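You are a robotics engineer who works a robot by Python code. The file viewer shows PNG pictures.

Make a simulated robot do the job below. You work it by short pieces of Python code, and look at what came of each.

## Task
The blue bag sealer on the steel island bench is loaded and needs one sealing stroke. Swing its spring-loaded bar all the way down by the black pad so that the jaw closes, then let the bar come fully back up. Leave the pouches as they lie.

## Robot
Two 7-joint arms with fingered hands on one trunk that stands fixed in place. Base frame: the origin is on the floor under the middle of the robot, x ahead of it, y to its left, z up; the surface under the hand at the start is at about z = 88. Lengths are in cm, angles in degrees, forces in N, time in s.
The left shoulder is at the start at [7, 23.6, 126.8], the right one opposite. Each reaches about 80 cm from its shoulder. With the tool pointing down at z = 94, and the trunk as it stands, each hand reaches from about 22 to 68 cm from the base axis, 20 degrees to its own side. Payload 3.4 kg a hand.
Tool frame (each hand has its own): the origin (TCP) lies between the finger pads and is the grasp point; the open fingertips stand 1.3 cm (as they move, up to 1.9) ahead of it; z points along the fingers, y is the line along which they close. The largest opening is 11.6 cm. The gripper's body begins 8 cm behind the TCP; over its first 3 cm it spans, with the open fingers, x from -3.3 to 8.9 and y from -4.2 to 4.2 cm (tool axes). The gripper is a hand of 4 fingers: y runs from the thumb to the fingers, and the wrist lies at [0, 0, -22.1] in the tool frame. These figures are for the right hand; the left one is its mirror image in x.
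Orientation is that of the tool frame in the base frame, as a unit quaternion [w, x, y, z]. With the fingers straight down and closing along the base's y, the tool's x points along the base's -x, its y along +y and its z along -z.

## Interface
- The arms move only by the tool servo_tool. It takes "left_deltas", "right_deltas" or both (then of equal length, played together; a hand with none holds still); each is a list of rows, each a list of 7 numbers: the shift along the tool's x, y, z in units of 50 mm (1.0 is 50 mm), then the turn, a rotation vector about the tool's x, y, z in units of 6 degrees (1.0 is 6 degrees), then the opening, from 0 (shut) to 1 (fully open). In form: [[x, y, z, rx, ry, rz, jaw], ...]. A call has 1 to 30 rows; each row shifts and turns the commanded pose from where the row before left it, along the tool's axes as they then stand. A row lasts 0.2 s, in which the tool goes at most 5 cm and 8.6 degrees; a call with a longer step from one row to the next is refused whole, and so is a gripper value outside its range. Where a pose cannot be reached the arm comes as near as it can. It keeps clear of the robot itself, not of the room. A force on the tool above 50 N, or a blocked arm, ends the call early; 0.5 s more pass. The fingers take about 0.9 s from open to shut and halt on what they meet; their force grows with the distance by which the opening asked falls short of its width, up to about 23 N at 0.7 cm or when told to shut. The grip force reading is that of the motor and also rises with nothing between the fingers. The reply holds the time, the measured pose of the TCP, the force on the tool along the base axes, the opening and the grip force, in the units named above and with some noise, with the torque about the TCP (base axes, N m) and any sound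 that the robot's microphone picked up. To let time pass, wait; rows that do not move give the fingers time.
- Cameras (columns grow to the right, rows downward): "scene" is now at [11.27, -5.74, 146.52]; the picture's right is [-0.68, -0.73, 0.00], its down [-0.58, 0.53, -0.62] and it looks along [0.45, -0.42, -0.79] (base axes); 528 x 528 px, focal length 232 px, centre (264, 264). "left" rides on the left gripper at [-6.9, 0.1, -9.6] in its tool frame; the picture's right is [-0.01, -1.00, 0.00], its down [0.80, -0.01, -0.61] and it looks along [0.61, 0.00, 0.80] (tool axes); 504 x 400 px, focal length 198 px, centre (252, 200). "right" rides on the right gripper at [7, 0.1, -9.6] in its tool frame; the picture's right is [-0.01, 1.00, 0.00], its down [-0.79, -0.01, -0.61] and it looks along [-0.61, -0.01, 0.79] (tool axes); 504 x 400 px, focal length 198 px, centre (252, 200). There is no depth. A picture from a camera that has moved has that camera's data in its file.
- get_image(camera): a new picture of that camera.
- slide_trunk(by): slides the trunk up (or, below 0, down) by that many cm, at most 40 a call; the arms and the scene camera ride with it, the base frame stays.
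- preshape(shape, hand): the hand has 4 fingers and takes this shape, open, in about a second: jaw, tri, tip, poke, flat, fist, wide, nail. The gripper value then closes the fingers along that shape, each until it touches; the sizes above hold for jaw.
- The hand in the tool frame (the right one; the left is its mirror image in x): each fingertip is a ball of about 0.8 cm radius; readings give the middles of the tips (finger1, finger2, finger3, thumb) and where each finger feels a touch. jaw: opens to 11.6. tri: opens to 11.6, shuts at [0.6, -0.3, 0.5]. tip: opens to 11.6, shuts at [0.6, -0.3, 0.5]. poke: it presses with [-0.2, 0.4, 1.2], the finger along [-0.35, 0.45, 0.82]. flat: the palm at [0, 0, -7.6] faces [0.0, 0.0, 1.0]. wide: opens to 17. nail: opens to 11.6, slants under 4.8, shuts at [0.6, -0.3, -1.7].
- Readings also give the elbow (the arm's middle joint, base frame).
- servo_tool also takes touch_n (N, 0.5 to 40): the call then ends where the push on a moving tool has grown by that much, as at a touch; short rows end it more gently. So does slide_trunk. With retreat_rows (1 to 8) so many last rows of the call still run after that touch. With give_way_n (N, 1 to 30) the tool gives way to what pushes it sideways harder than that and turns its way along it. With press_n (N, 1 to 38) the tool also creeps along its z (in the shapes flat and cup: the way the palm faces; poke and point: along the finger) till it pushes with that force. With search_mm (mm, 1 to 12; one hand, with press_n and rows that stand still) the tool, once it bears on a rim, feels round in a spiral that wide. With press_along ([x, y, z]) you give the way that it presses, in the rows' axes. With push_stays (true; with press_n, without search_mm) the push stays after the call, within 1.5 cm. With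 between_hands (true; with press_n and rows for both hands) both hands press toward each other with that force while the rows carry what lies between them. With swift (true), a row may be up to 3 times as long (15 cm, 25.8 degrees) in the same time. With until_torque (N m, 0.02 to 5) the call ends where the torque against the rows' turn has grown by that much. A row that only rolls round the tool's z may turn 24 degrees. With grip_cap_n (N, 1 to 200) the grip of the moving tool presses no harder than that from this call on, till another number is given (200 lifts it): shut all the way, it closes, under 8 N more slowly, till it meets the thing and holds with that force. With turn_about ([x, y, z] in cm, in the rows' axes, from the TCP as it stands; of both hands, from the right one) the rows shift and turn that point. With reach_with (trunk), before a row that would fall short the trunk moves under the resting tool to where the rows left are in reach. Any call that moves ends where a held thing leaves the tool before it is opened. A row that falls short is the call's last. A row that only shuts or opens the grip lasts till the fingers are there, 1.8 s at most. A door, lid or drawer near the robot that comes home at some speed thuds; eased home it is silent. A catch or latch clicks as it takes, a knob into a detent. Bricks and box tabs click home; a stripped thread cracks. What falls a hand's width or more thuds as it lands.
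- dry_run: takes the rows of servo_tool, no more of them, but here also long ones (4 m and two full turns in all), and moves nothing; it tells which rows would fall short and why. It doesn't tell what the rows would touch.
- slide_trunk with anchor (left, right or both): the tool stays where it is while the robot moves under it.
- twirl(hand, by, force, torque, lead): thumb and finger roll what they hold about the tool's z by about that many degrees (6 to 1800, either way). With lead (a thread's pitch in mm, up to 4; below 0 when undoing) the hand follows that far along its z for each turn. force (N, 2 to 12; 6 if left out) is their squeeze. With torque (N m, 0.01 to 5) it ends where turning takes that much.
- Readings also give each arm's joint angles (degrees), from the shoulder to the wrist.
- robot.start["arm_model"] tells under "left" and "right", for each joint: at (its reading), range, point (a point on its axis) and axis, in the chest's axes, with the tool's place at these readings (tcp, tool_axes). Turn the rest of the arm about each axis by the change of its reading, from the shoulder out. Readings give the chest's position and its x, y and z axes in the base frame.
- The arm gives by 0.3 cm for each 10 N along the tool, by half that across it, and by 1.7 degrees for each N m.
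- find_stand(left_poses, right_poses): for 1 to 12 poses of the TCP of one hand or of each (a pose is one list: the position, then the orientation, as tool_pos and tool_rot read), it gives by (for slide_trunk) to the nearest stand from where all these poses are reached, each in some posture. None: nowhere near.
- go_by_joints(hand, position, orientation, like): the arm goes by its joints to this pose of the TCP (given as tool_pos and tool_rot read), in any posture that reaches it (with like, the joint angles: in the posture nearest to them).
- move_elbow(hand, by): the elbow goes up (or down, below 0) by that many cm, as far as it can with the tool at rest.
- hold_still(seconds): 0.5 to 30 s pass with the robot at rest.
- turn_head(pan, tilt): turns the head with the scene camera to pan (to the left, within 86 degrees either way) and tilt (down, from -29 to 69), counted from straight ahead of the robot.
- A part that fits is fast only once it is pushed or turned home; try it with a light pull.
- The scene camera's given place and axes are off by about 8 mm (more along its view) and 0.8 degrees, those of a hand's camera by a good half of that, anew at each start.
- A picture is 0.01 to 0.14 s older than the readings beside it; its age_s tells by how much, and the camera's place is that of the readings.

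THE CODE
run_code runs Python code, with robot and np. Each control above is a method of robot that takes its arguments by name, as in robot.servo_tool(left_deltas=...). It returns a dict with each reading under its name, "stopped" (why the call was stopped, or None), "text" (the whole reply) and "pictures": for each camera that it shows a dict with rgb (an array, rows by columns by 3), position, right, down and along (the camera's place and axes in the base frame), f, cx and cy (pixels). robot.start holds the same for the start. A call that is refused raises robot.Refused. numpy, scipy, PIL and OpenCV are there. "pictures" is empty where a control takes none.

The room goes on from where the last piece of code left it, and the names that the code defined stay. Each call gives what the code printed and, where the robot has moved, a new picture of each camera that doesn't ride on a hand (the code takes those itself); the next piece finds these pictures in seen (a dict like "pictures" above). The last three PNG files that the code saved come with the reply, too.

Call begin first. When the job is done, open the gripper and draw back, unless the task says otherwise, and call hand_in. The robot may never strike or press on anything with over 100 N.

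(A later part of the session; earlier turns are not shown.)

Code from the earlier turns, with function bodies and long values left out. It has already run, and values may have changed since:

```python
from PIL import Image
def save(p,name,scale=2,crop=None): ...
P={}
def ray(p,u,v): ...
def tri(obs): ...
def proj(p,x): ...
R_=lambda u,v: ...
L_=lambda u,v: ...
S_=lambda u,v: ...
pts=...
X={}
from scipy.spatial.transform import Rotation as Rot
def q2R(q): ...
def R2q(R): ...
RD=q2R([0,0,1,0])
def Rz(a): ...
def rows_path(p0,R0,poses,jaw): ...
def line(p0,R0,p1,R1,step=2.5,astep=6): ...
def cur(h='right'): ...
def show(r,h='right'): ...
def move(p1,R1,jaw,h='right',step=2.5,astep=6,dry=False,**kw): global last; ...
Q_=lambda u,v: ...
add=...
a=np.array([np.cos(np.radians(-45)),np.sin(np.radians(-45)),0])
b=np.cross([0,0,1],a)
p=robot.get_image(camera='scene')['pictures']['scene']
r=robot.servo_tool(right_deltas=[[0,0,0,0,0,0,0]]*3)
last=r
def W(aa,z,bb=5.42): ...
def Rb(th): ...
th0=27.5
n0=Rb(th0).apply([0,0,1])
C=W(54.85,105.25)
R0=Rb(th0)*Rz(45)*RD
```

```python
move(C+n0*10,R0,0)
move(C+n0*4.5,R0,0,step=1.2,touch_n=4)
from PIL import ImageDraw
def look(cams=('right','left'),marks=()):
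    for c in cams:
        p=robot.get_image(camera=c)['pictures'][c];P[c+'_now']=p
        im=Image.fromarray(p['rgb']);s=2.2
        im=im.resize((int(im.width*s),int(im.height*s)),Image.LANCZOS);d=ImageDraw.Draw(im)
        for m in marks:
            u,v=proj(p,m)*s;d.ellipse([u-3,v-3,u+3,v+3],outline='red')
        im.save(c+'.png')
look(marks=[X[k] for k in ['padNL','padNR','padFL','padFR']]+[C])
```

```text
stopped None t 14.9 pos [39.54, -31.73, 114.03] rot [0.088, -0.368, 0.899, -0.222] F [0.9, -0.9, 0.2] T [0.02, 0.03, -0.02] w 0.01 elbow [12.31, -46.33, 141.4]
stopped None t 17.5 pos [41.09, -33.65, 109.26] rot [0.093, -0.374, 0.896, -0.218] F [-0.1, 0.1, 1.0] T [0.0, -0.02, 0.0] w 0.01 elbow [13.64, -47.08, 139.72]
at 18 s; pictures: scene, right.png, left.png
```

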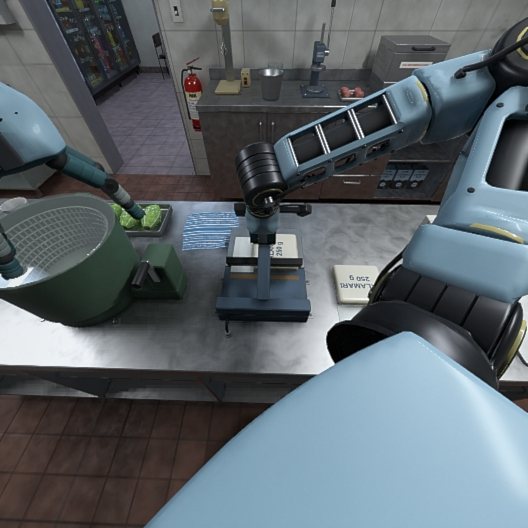

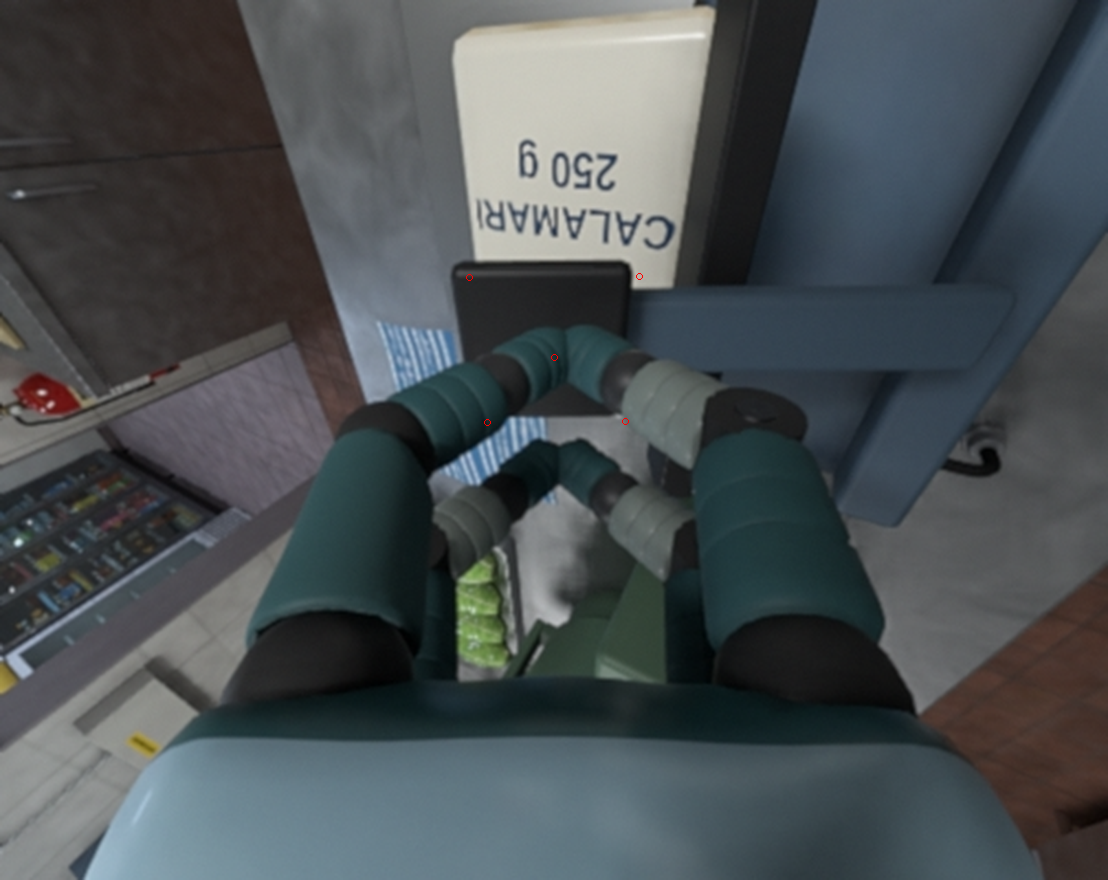

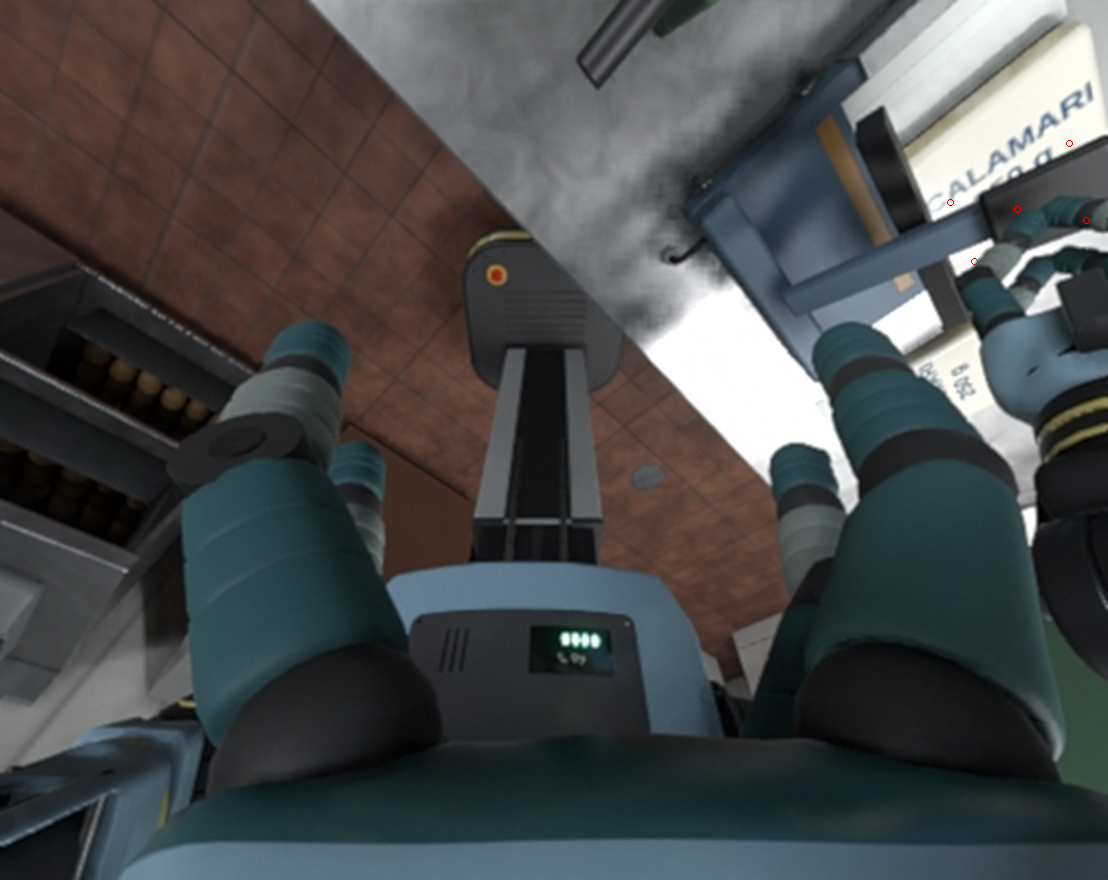

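```python
t0=Rb(th0).apply(a)
C2=C+0.4*t0-0.1*b
move(C2+n0*3.0,R0,0,step=0.8)
r=move(C2+n0*0.3,R0,0,step=0.2,touch_n=2.5)
print(r['text'])
print('normal offset',(np.array(r['right_tool_pos'])-C2)@n0)
look()
```

```text
stopped None t 18.4 pos [41.68, -34.26, 107.94] rot [0.092, -0.371, 0.898, -0.218] F [0.5, 0.2, 0.1] T [-0.01, 0.0, -0.01] w 0.01 elbow [14.3, -47.17, 139.87]
stopped None t 21.6 pos [42.72, -35.09, 105.84] rot [0.092, -0.37, 0.898, -0.221] F [-0.5, -0.1, 1.7] T [-0.05, 0.04, 0.01] w 0.01 elbow [15.51, -46.82, 138.95]
clock: 21.6
left_tool_pos: [41.11, -3.53, 128.8]
left_tool_rot: [-0.001, -0.001, 1.0, 0.001]
left_ft_force: [0.1, -0.1, 0.0]
left_torque: [0.01, 0.0, 0.01]
left_grip_width: 11.59
left_gripper_force: 0.1
left_shape: jaw
left_fingertips: [[-1.88, 6.6, 0.63], [1.91, 6.56, 0.56], [1.96, -6.59, 0.54], [-1.89, -6.59, 0.4]]
left_joint angles: [123.6, 6.2, -87.6, 74.5, -58.7, 103.8, -17.0]
left_elbow: [29.81, 23.84, 142.34]
right_tool_pos: [42.72, -35.09, 105.84]
right_tool_rot: [0.092, -0.37, 0.898, -0.221]
right_ft_force: [-0.5, -0.1, 1.7]
right_torque: [-0.05, 0.04, 0.01]
right_grip_width: 0.01
right_gripper_force: 23.0
right_shape: jaw
right_fingertips: [[1.82, 0.57, 0.53], [-1.86, 0.39, 0.43], [-1.9, -0.48, 0.4], [1.91, -0.3, 0.43]]
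right_joint angles: [-25.0, 120.7, 15.1, 132.7, -107.1, 68.1, 108.4]
right_elbow: [15.51, -46.82, 138.95]
right joints allow a turn about the tool's z of: [70.0, -280.0]
trunk travel left (down, up): [-77.5, 16.5]
chest position: [0.43, -0.22, 126.89]
chest axes: [[1.0, 0.0, -0.0022], [0.0, 1.0, 0.0012], [0.0022, -0.0012, 1.0]]
head pan, tilt: [-42.8, 51.7]
normal offset 0.44484898837074033
at 22 s; pictures: scene, right.png, left.png
```

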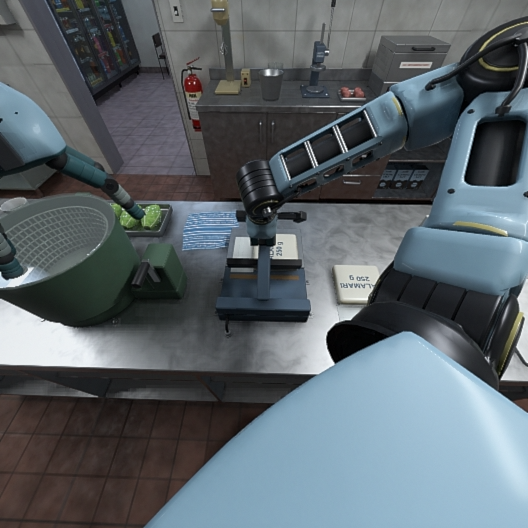

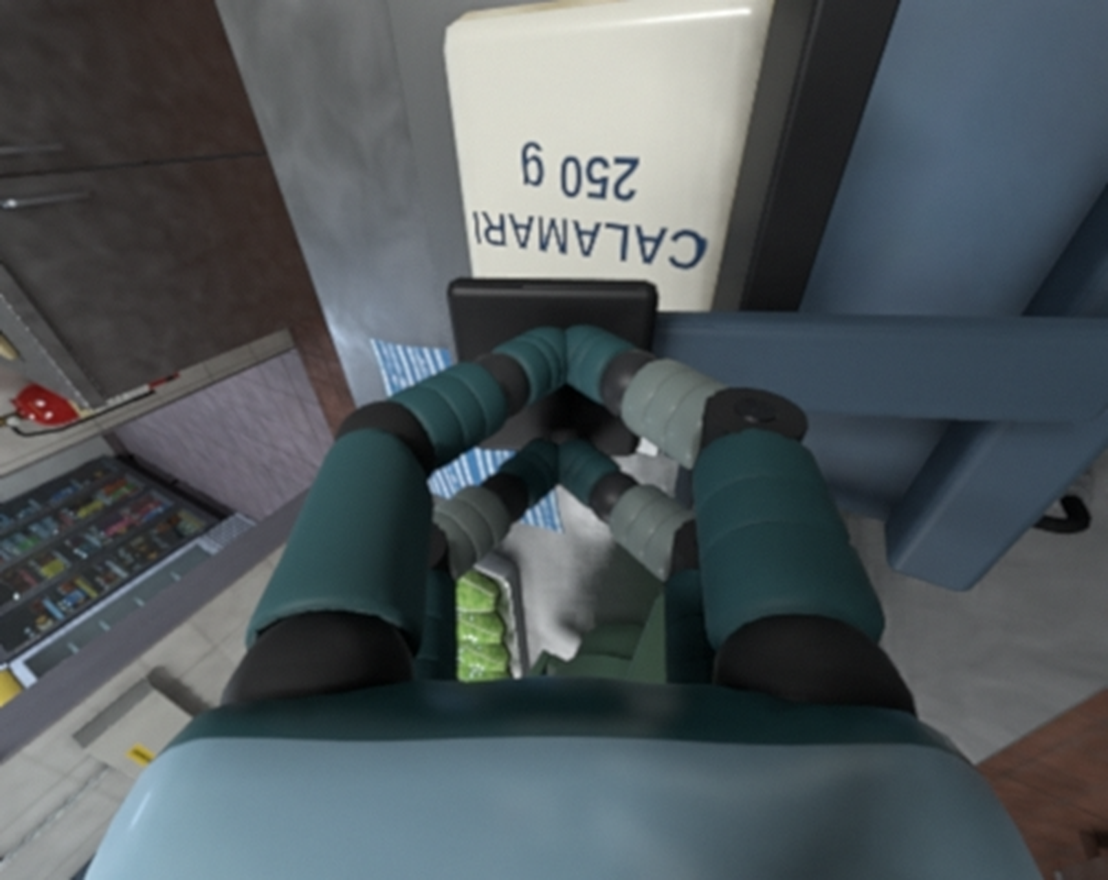

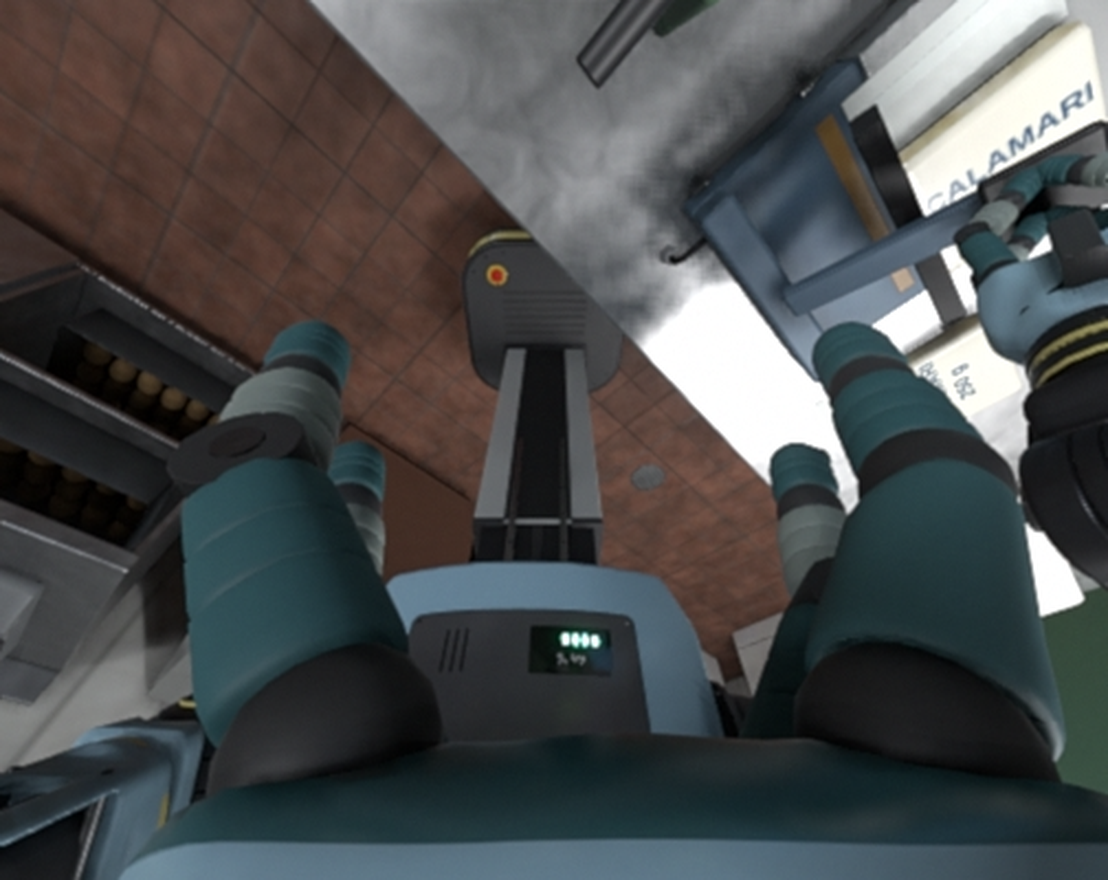

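```python
H=W(40.8,96.0,5.32)
pS=C2+n0*0.3;RS=R0
def arcpose(d):
    Q=Rb(-d);return H+Q.apply(pS-H),Q*RS
ang=0.0
def arc(d1,dstep=1.5,**kw):
    global last,ang
    n=max(1,int(np.ceil(abs(d1-ang)/dstep)))
    poses=[arcpose(ang+(d1-ang)*i/n) for i in range(1,n+1)]
    p0,R0_=arcpose(ang)
    r=robot.servo_tool(right_deltas=rows_path(p0,R0_,poses,0),**kw);last=r;show(r)
    v=np.array(r['right_tool_pos'])-H;v0=pS-H
    m=np.degrees(np.arctan2(v0[2],v0@a)-np.arctan2(v[2],v@a))
    print('arc measured',round(m,2),'radius',round(np.hypot(v[2],v@a),2),'b',round(v@b,2),'tips',r['right_fingertips'])
    print([l for l in r['text'].split('\n') if 'sound' in l or 'touch' in l or 'mean' in l])
    ang=d1 if r['stopped'] is None else m
    return r
arc(9,touch_n=12)
if last['stopped'] is None: arc(17,touch_n=12)
look()
```

```text
stopped None t 23.3 pos [43.7, -36.07, 103.5] rot [0.059, -0.377, 0.912, -0.152] F [-0.6, -0.5, 1.9] T [-0.01, 0.03, 0.03] w 0.01 elbow [16.43, -47.26, 137.8]
arc measured 8.55 radius 17.31 b 0.08 tips [[1.82, 0.57, 0.53], [-1.86, 0.39, 0.43], [-1.9, -0.48, 0.4], [1.91, -0.3, 0.43]]
[]
stopped None t 25.0 pos [44.31, -36.68, 101.25] rot [0.034, -0.38, 0.92, -0.089] F [-0.5, 0.5, 1.9] T [0.01, 0.04, 0.02] w 0.01 elbow [17.52, -46.88, 136.66]
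arc measured 16.53 radius 17.29 b 0.08 tips [[1.82, 0.57, 0.53], [-1.86, 0.39, 0.43], [-1.9, -0.48, 0.4], [1.91, -0.3, 0.43]]
[]
at 25 s; pictures: scene, right.png, left.png
```

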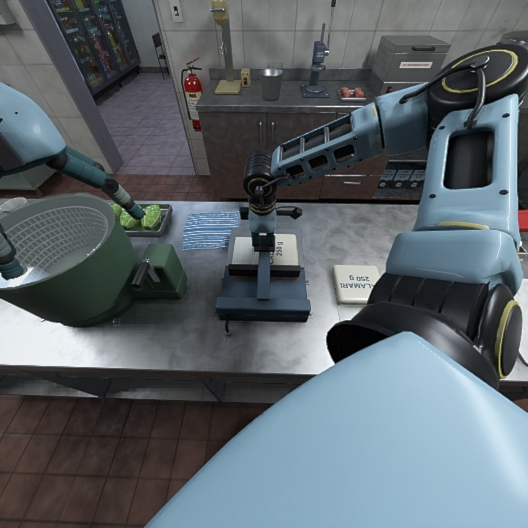

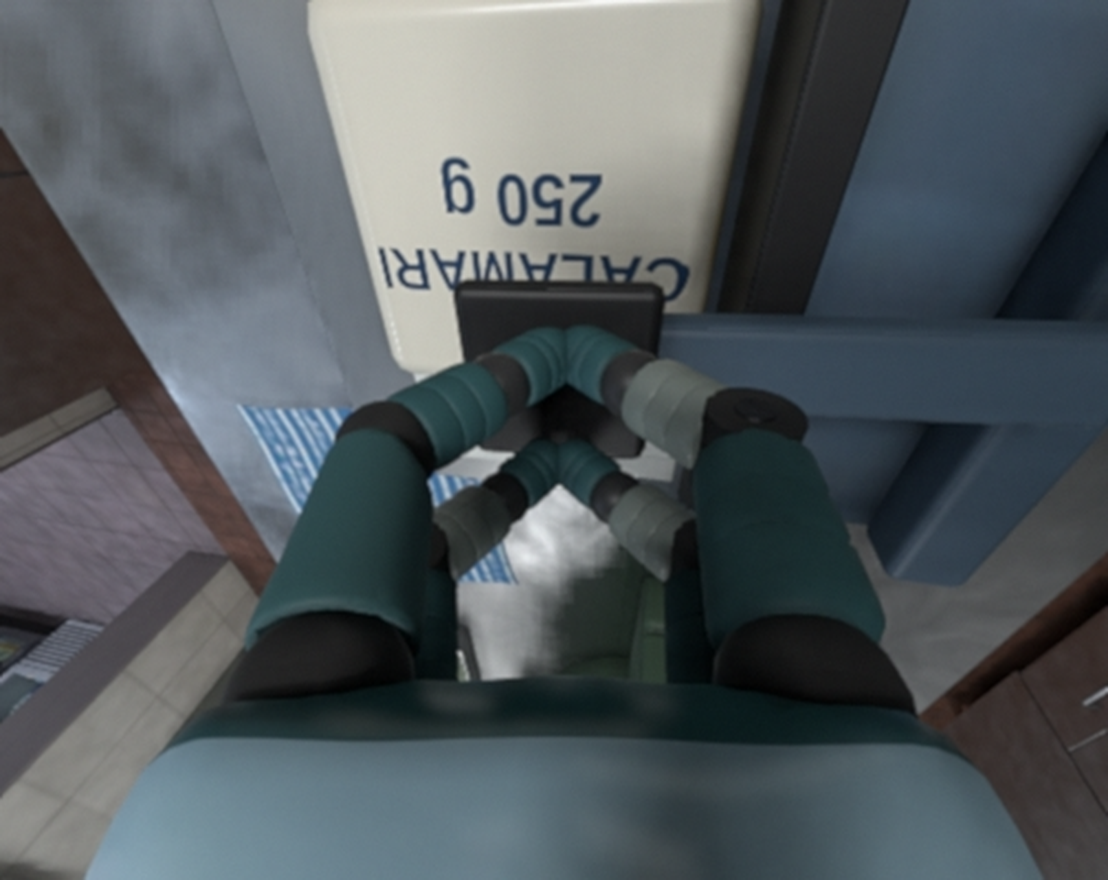

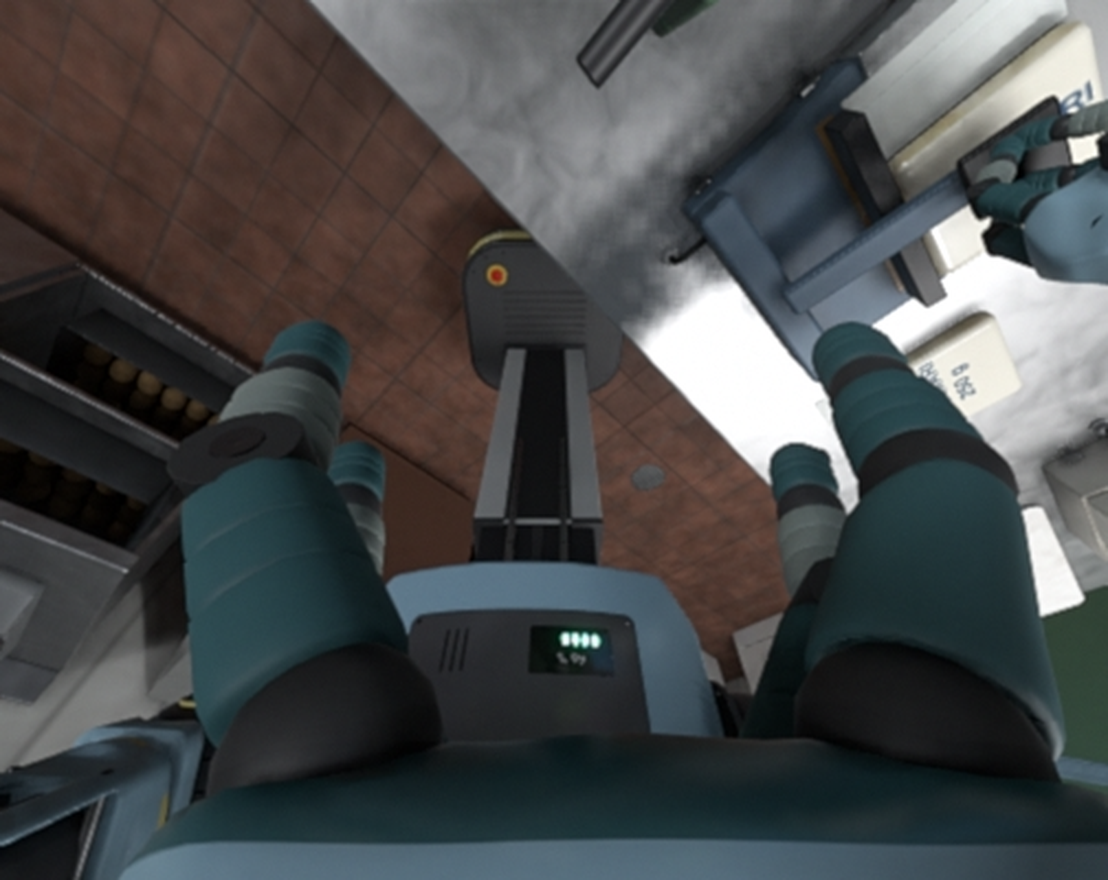

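```python
r=arc(31,dstep=0.5,touch_n=8)
r=robot.hold_still(seconds=0.6);last=r;show(r);print(r['right_fingertips'])
look()
p=robot.get_image(camera='scene')['pictures']['scene'];save(p,'s.png',8,(205,205,325,330))
```

```text
stopped stopped in row 15 (right hand): the force on the tool changed by as much as was asked; the commanded pose now lies on the row's line, as far along as the tool got t 28.5 pos [44.64, -36.91, 99.69] rot [0.009, -0.381, 0.924, -0.033] F [-0.5, 0.5, 4.1] T [-0.02, 0.09, 0.02] w 0.01 elbow [18.82, -46.67, 135.73]
arc measured 21.87 radius 17.26 b 0.15 tips [[1.89, 0.52, 0.45], [-1.86, 0.39, 0.43], [-1.9, -0.48, 0.4], [1.88, -0.4, 0.38]]
[]
stopped None t 29.1 pos [44.64, -36.9, 99.7] rot [0.009, -0.381, 0.924, -0.032] F [0.1, -0.6, 3.1] T [-0.05, 0.05, 0.01] w 0.01 elbow [18.73, -46.59, 135.61]
[[1.89, 0.52, 0.45], [-1.86, 0.39, 0.43], [-1.9, -0.48, 0.4], [1.88, -0.4, 0.38]]
at 29 s; pictures: scene, right.png, left.png, s.png
```

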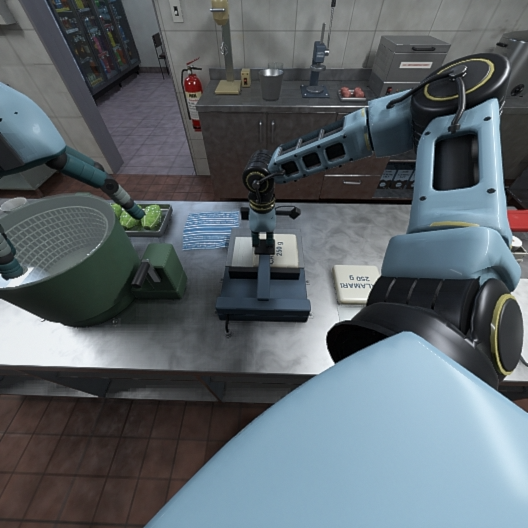

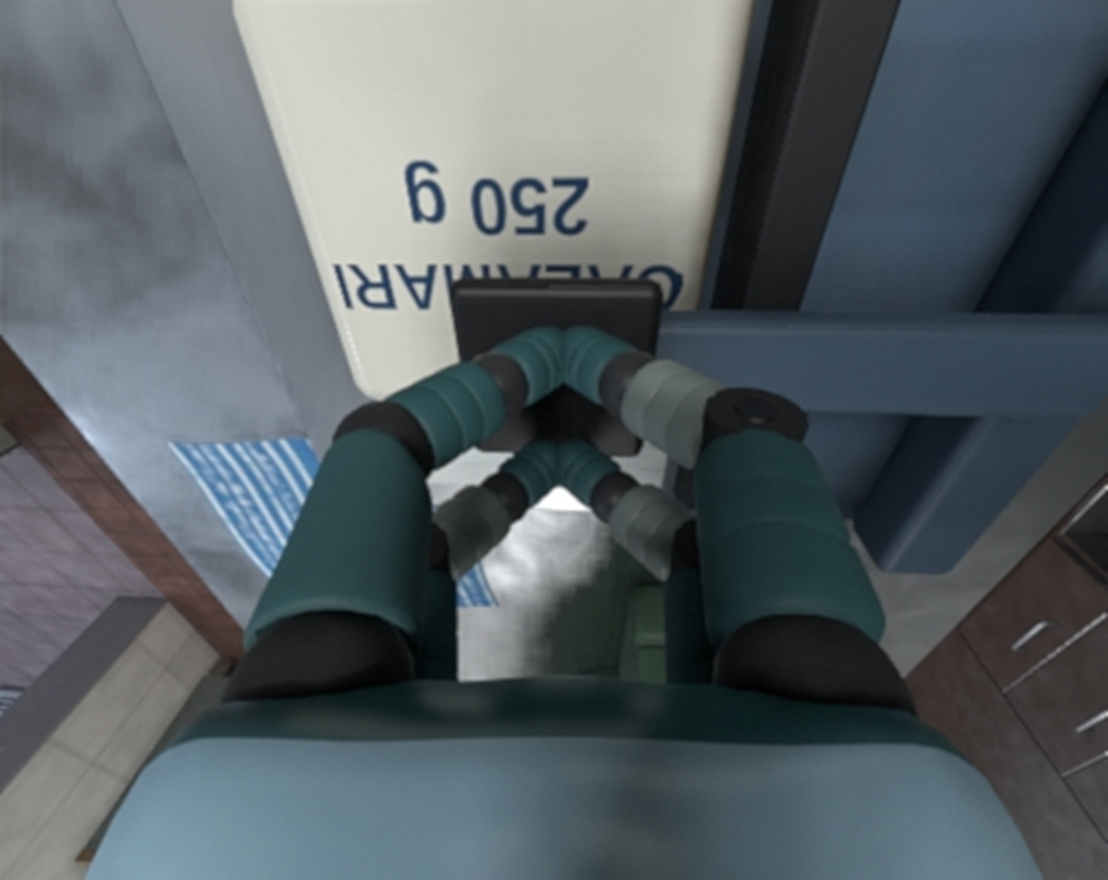

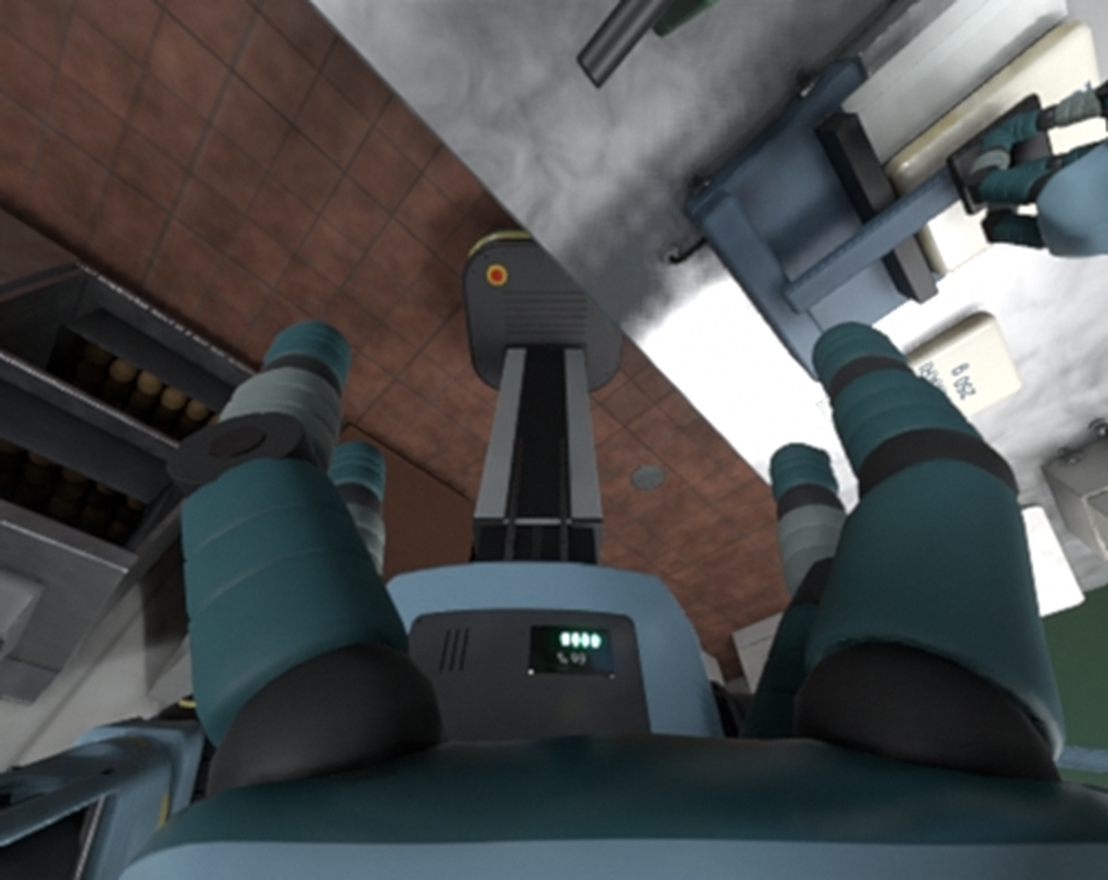

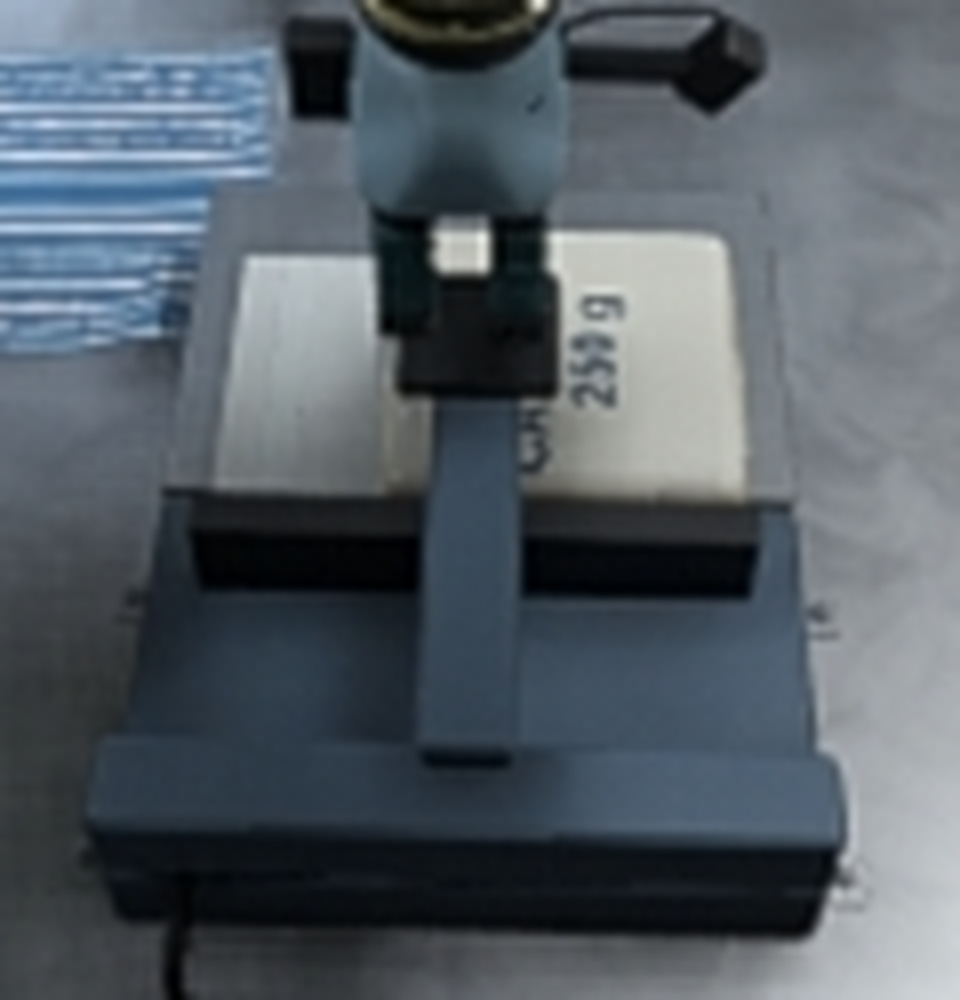

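```python
before=P['left_now'];sb=p
for f in (8,15):
    r=robot.servo_tool(right_deltas=[[0,0,0,0,0,0,0]]*5,press_n=f);last=r;show(r);print(r['right_fingertips'])
    print([l for l in r['text'].split('\n') if not l.startswith(('left','right_','chest','head','trunk'))])
look()
A=Image.fromarray(before['rgb']).crop((340,20,504,160)).resize((820,700),Image.LANCZOS)
B=Image.fromarray(P['left_now']['rgb']).crop((340,20,504,160)).resize((820,700),Image.LANCZOS)
im=Image.new('RGB',(1640,700));im.paste(A,(0,0));im.paste(B,(820,0));im.save('left.png')
p=robot.get_image(camera='scene')['pictures']['scene'];save(p,'s.png',8,(205,205,325,330))
```

```text
stopped None t 30.3 pos [44.63, -36.91, 99.69] rot [0.009, -0.381, 0.924, -0.032] F [-0.5, 1.4, 7.0] T [-0.02, 0.11, -0.01] w 0.01 elbow [18.73, -46.59, 135.61]
[[1.89, 0.52, 0.45], [-1.86, 0.39, 0.43], [-1.9, -0.48, 0.4], [1.88, -0.4, 0.38]]
['clock: 30.3', "right joints allow a turn about the tool's z of: [110.0, -250.0]"]
stopped None t 31.5 pos [44.59, -36.87, 99.65] rot [0.011, -0.381, 0.924, -0.032] F [-0.8, 0.6, 14.6] T [-0.11, 0.19, -0.02] w 0.01 elbow [18.68, -46.68, 135.6]
[[1.89, 0.52, 0.45], [-1.86, 0.39, 0.43], [-1.9, -0.48, 0.4], [1.88, -0.4, 0.38]]
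['clock: 31.5', "right joints allow a turn about the tool's z of: [110.0, -250.0]"]
at 32 s; pictures: scene, right.png, left.png, s.png
```

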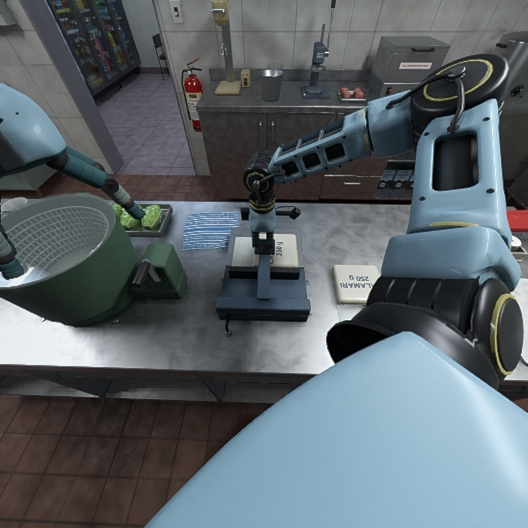

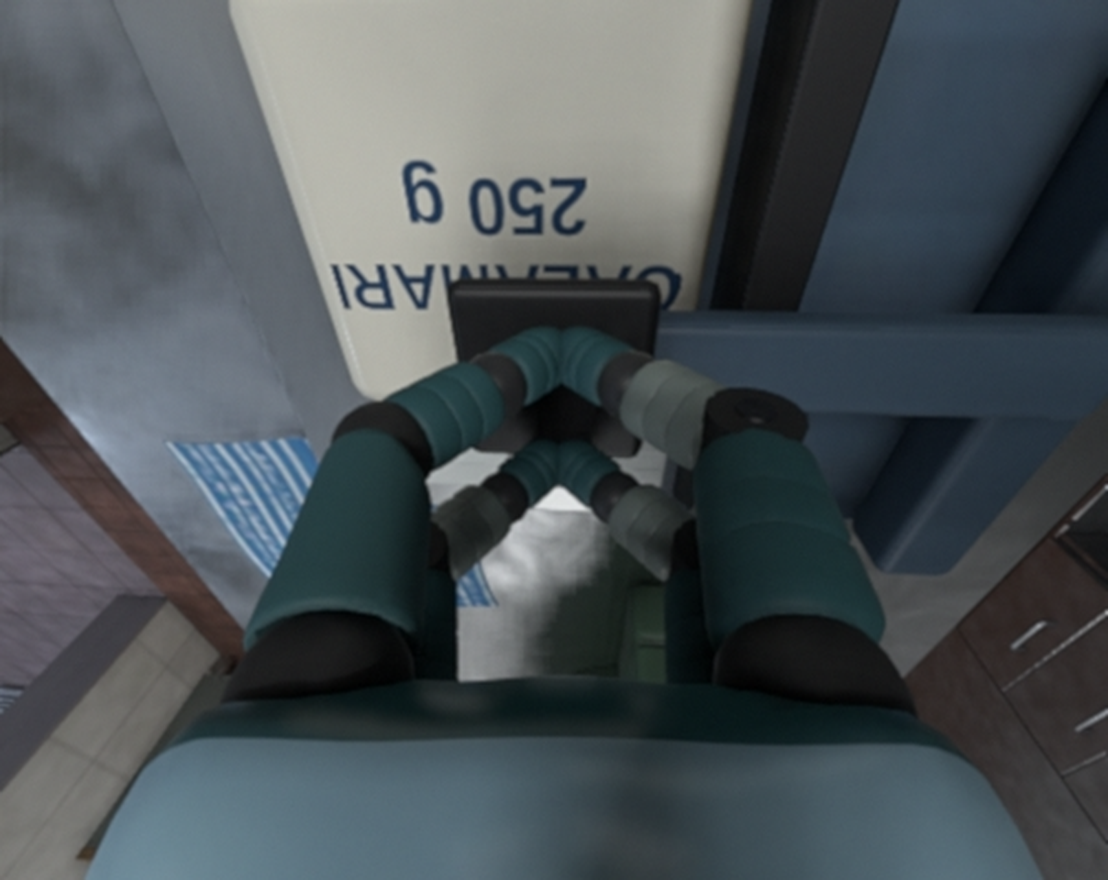

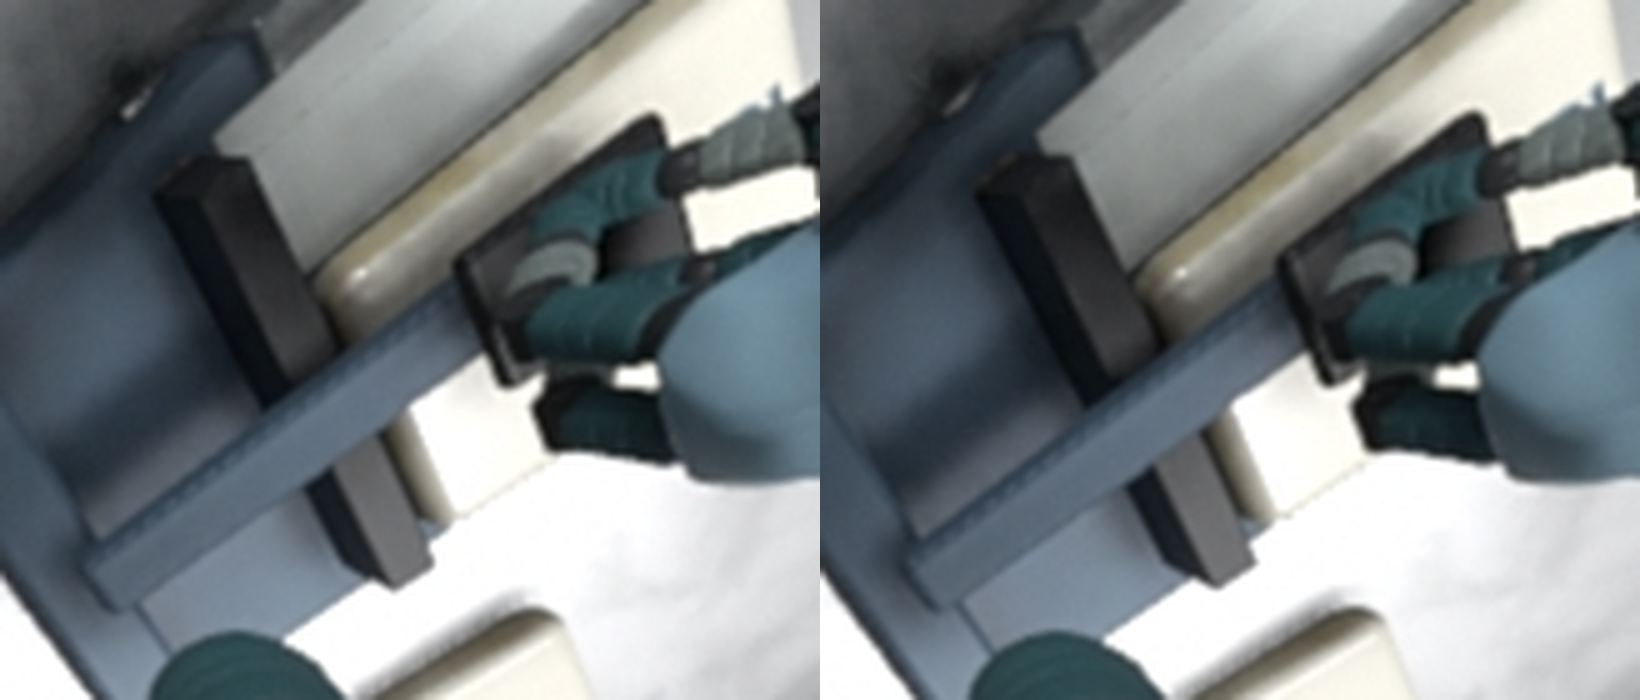

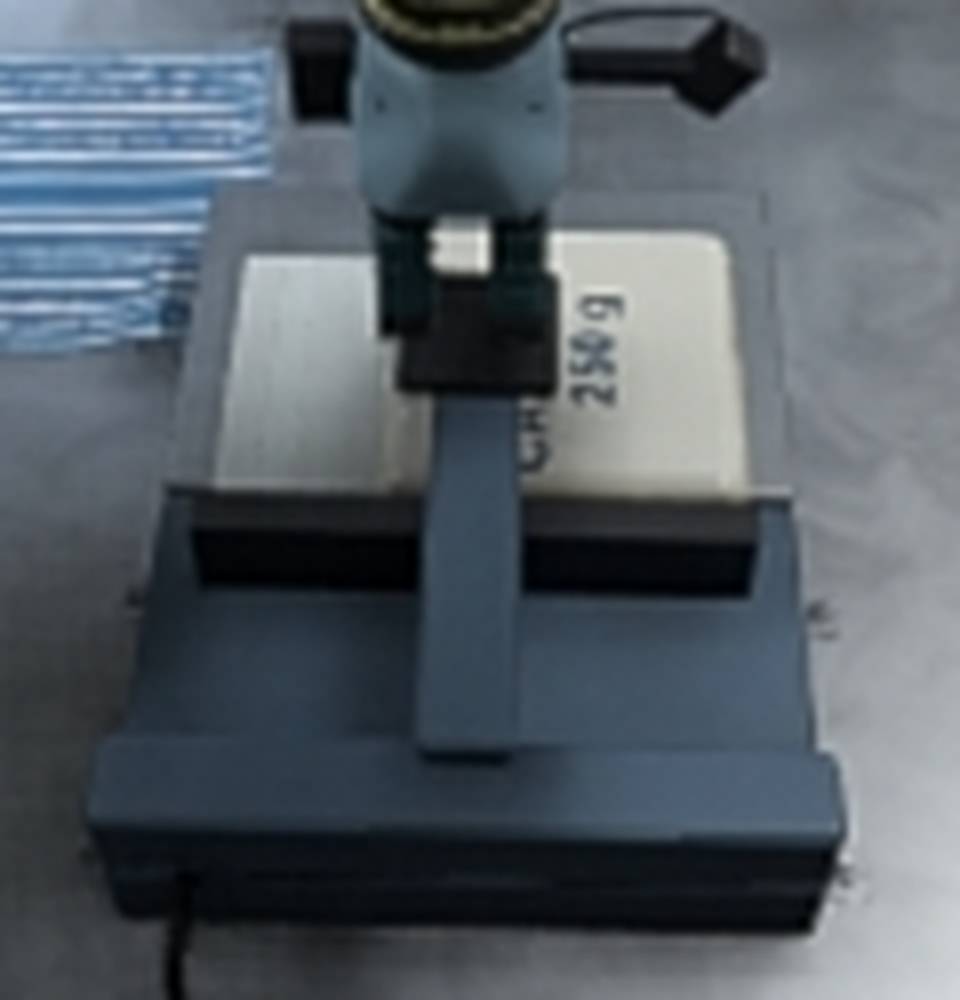

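```python
ang=23.0
r=arc(-6,dstep=1.2)
p1,R1=cur()
move(p1+n0*4+np.array([0,0,4]),R1,0,step=1.5)
look()
```

```text
stopped None t 36.9 pos [42.05, -34.32, 107.0] rot [0.108, -0.365, 0.887, -0.26] F [-1.2, 0.4, 0.0] T [-0.01, 0.03, 0.0] w 0.01 elbow [15.75, -45.96, 140.39]
arc measured -5.59 radius 17.18 b 0.15 tips [[1.89, 0.53, 0.51], [-1.86, 0.39, 0.43], [-1.9, -0.48, 0.4], [1.88, -0.4, 0.38]]
[]
stopped None t 38.6 pos [40.86, -32.94, 114.46] rot [0.108, -0.366, 0.887, -0.26] F [-0.3, 0.1, 0.5] T [0.02, 0.01, 0.01] w 0.01 elbow [12.72, -45.9, 142.08]
at 39 s; pictures: scene, right.png, left.png
```

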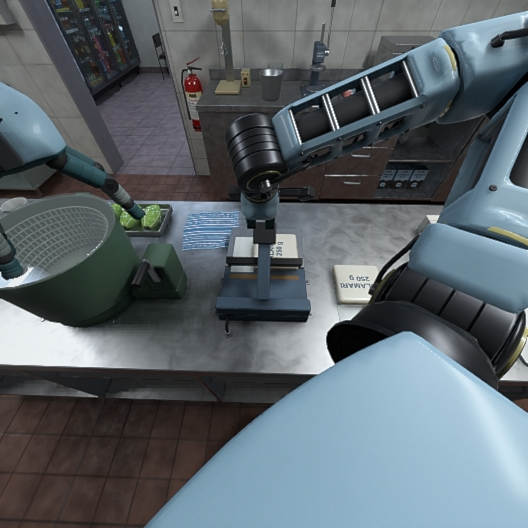

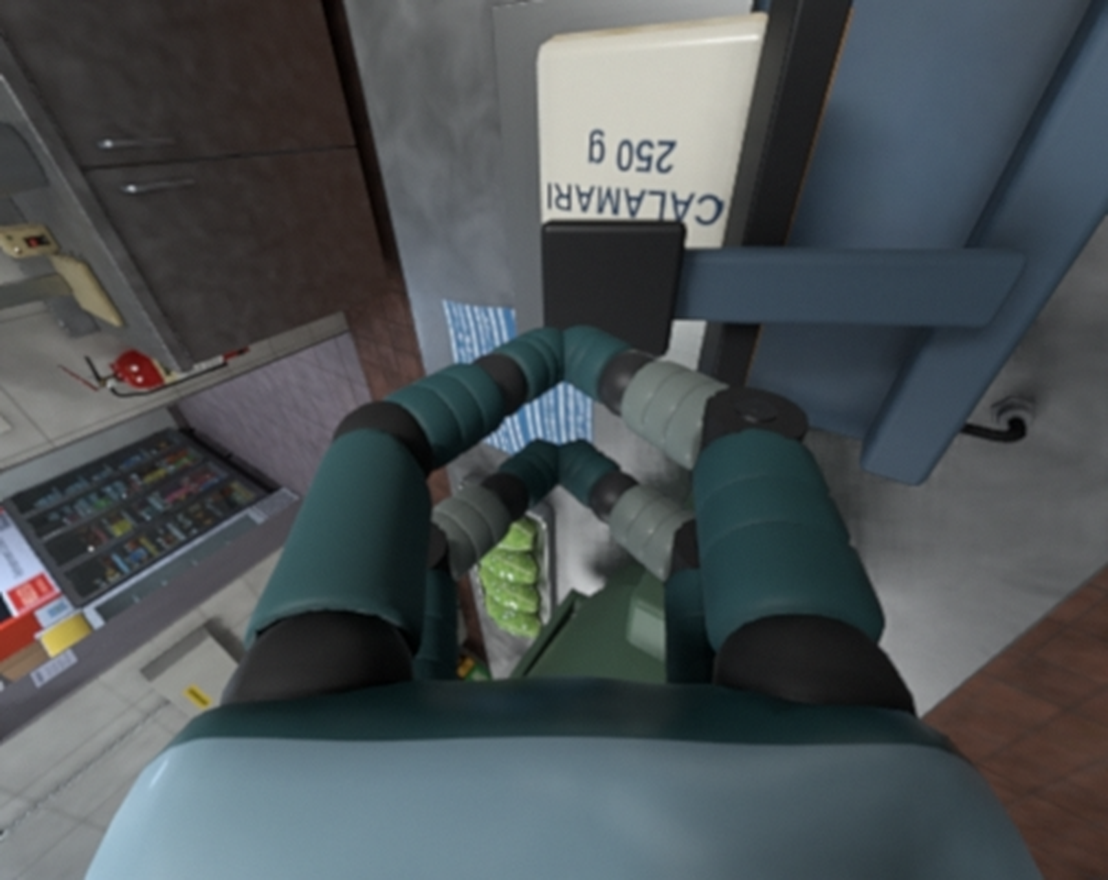

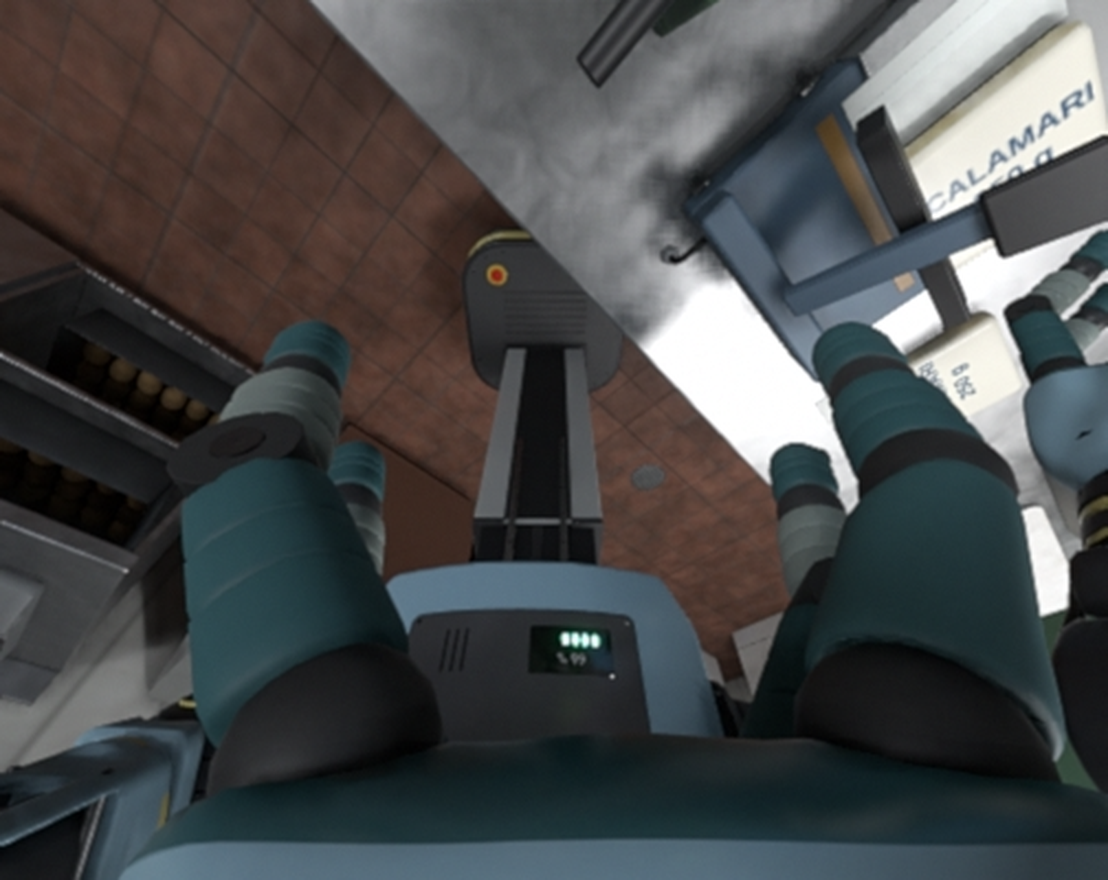

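```python
move([32,-40,130],Rz(30)*RD,0)
r=robot.servo_tool(right_deltas=[[0,0,0,0,0,0,1]]*3);last=r;show(r)
robot.hold_still(seconds=1)
for c,box,s in (('left',(320,0,504,200),4),('scene',(170,190,400,345),3.5)):
    p=robot.get_image(camera=c)['pictures'][c]
    ims=[Image.fromarray(q['rgb']).crop(box) for q in (P[c],p)]
    w,h=int(ims[0].width*s),int(ims[0].height*s)
    im=Image.new('RGB',(2*w,h))
    for i,q in enumerate(ims): im.paste(q.resize((w,h),Image.LANCZOS),(i*w,0))
    im.save(c+'_cmp.png')
```

```text
stopped None t 40.8 pos [31.97, -40.17, 130.13] rot [-0.001, -0.259, 0.966, -0.001] F [-0.2, 0.3, -0.3] T [0.02, 0.02, 0.0] w 0.01 elbow [4.08, -46.91, 141.51]
stopped None t 42.2 pos [31.98, -40.16, 130.12] rot [-0.001, -0.259, 0.966, -0.001] F [0.2, 0.3, -0.6] T [-0.01, -0.02, 0.0] w 11.49 elbow [4.08, -46.91, 141.51]
at 43 s; pictures: scene, left_cmp.png, scene_cmp.png
```

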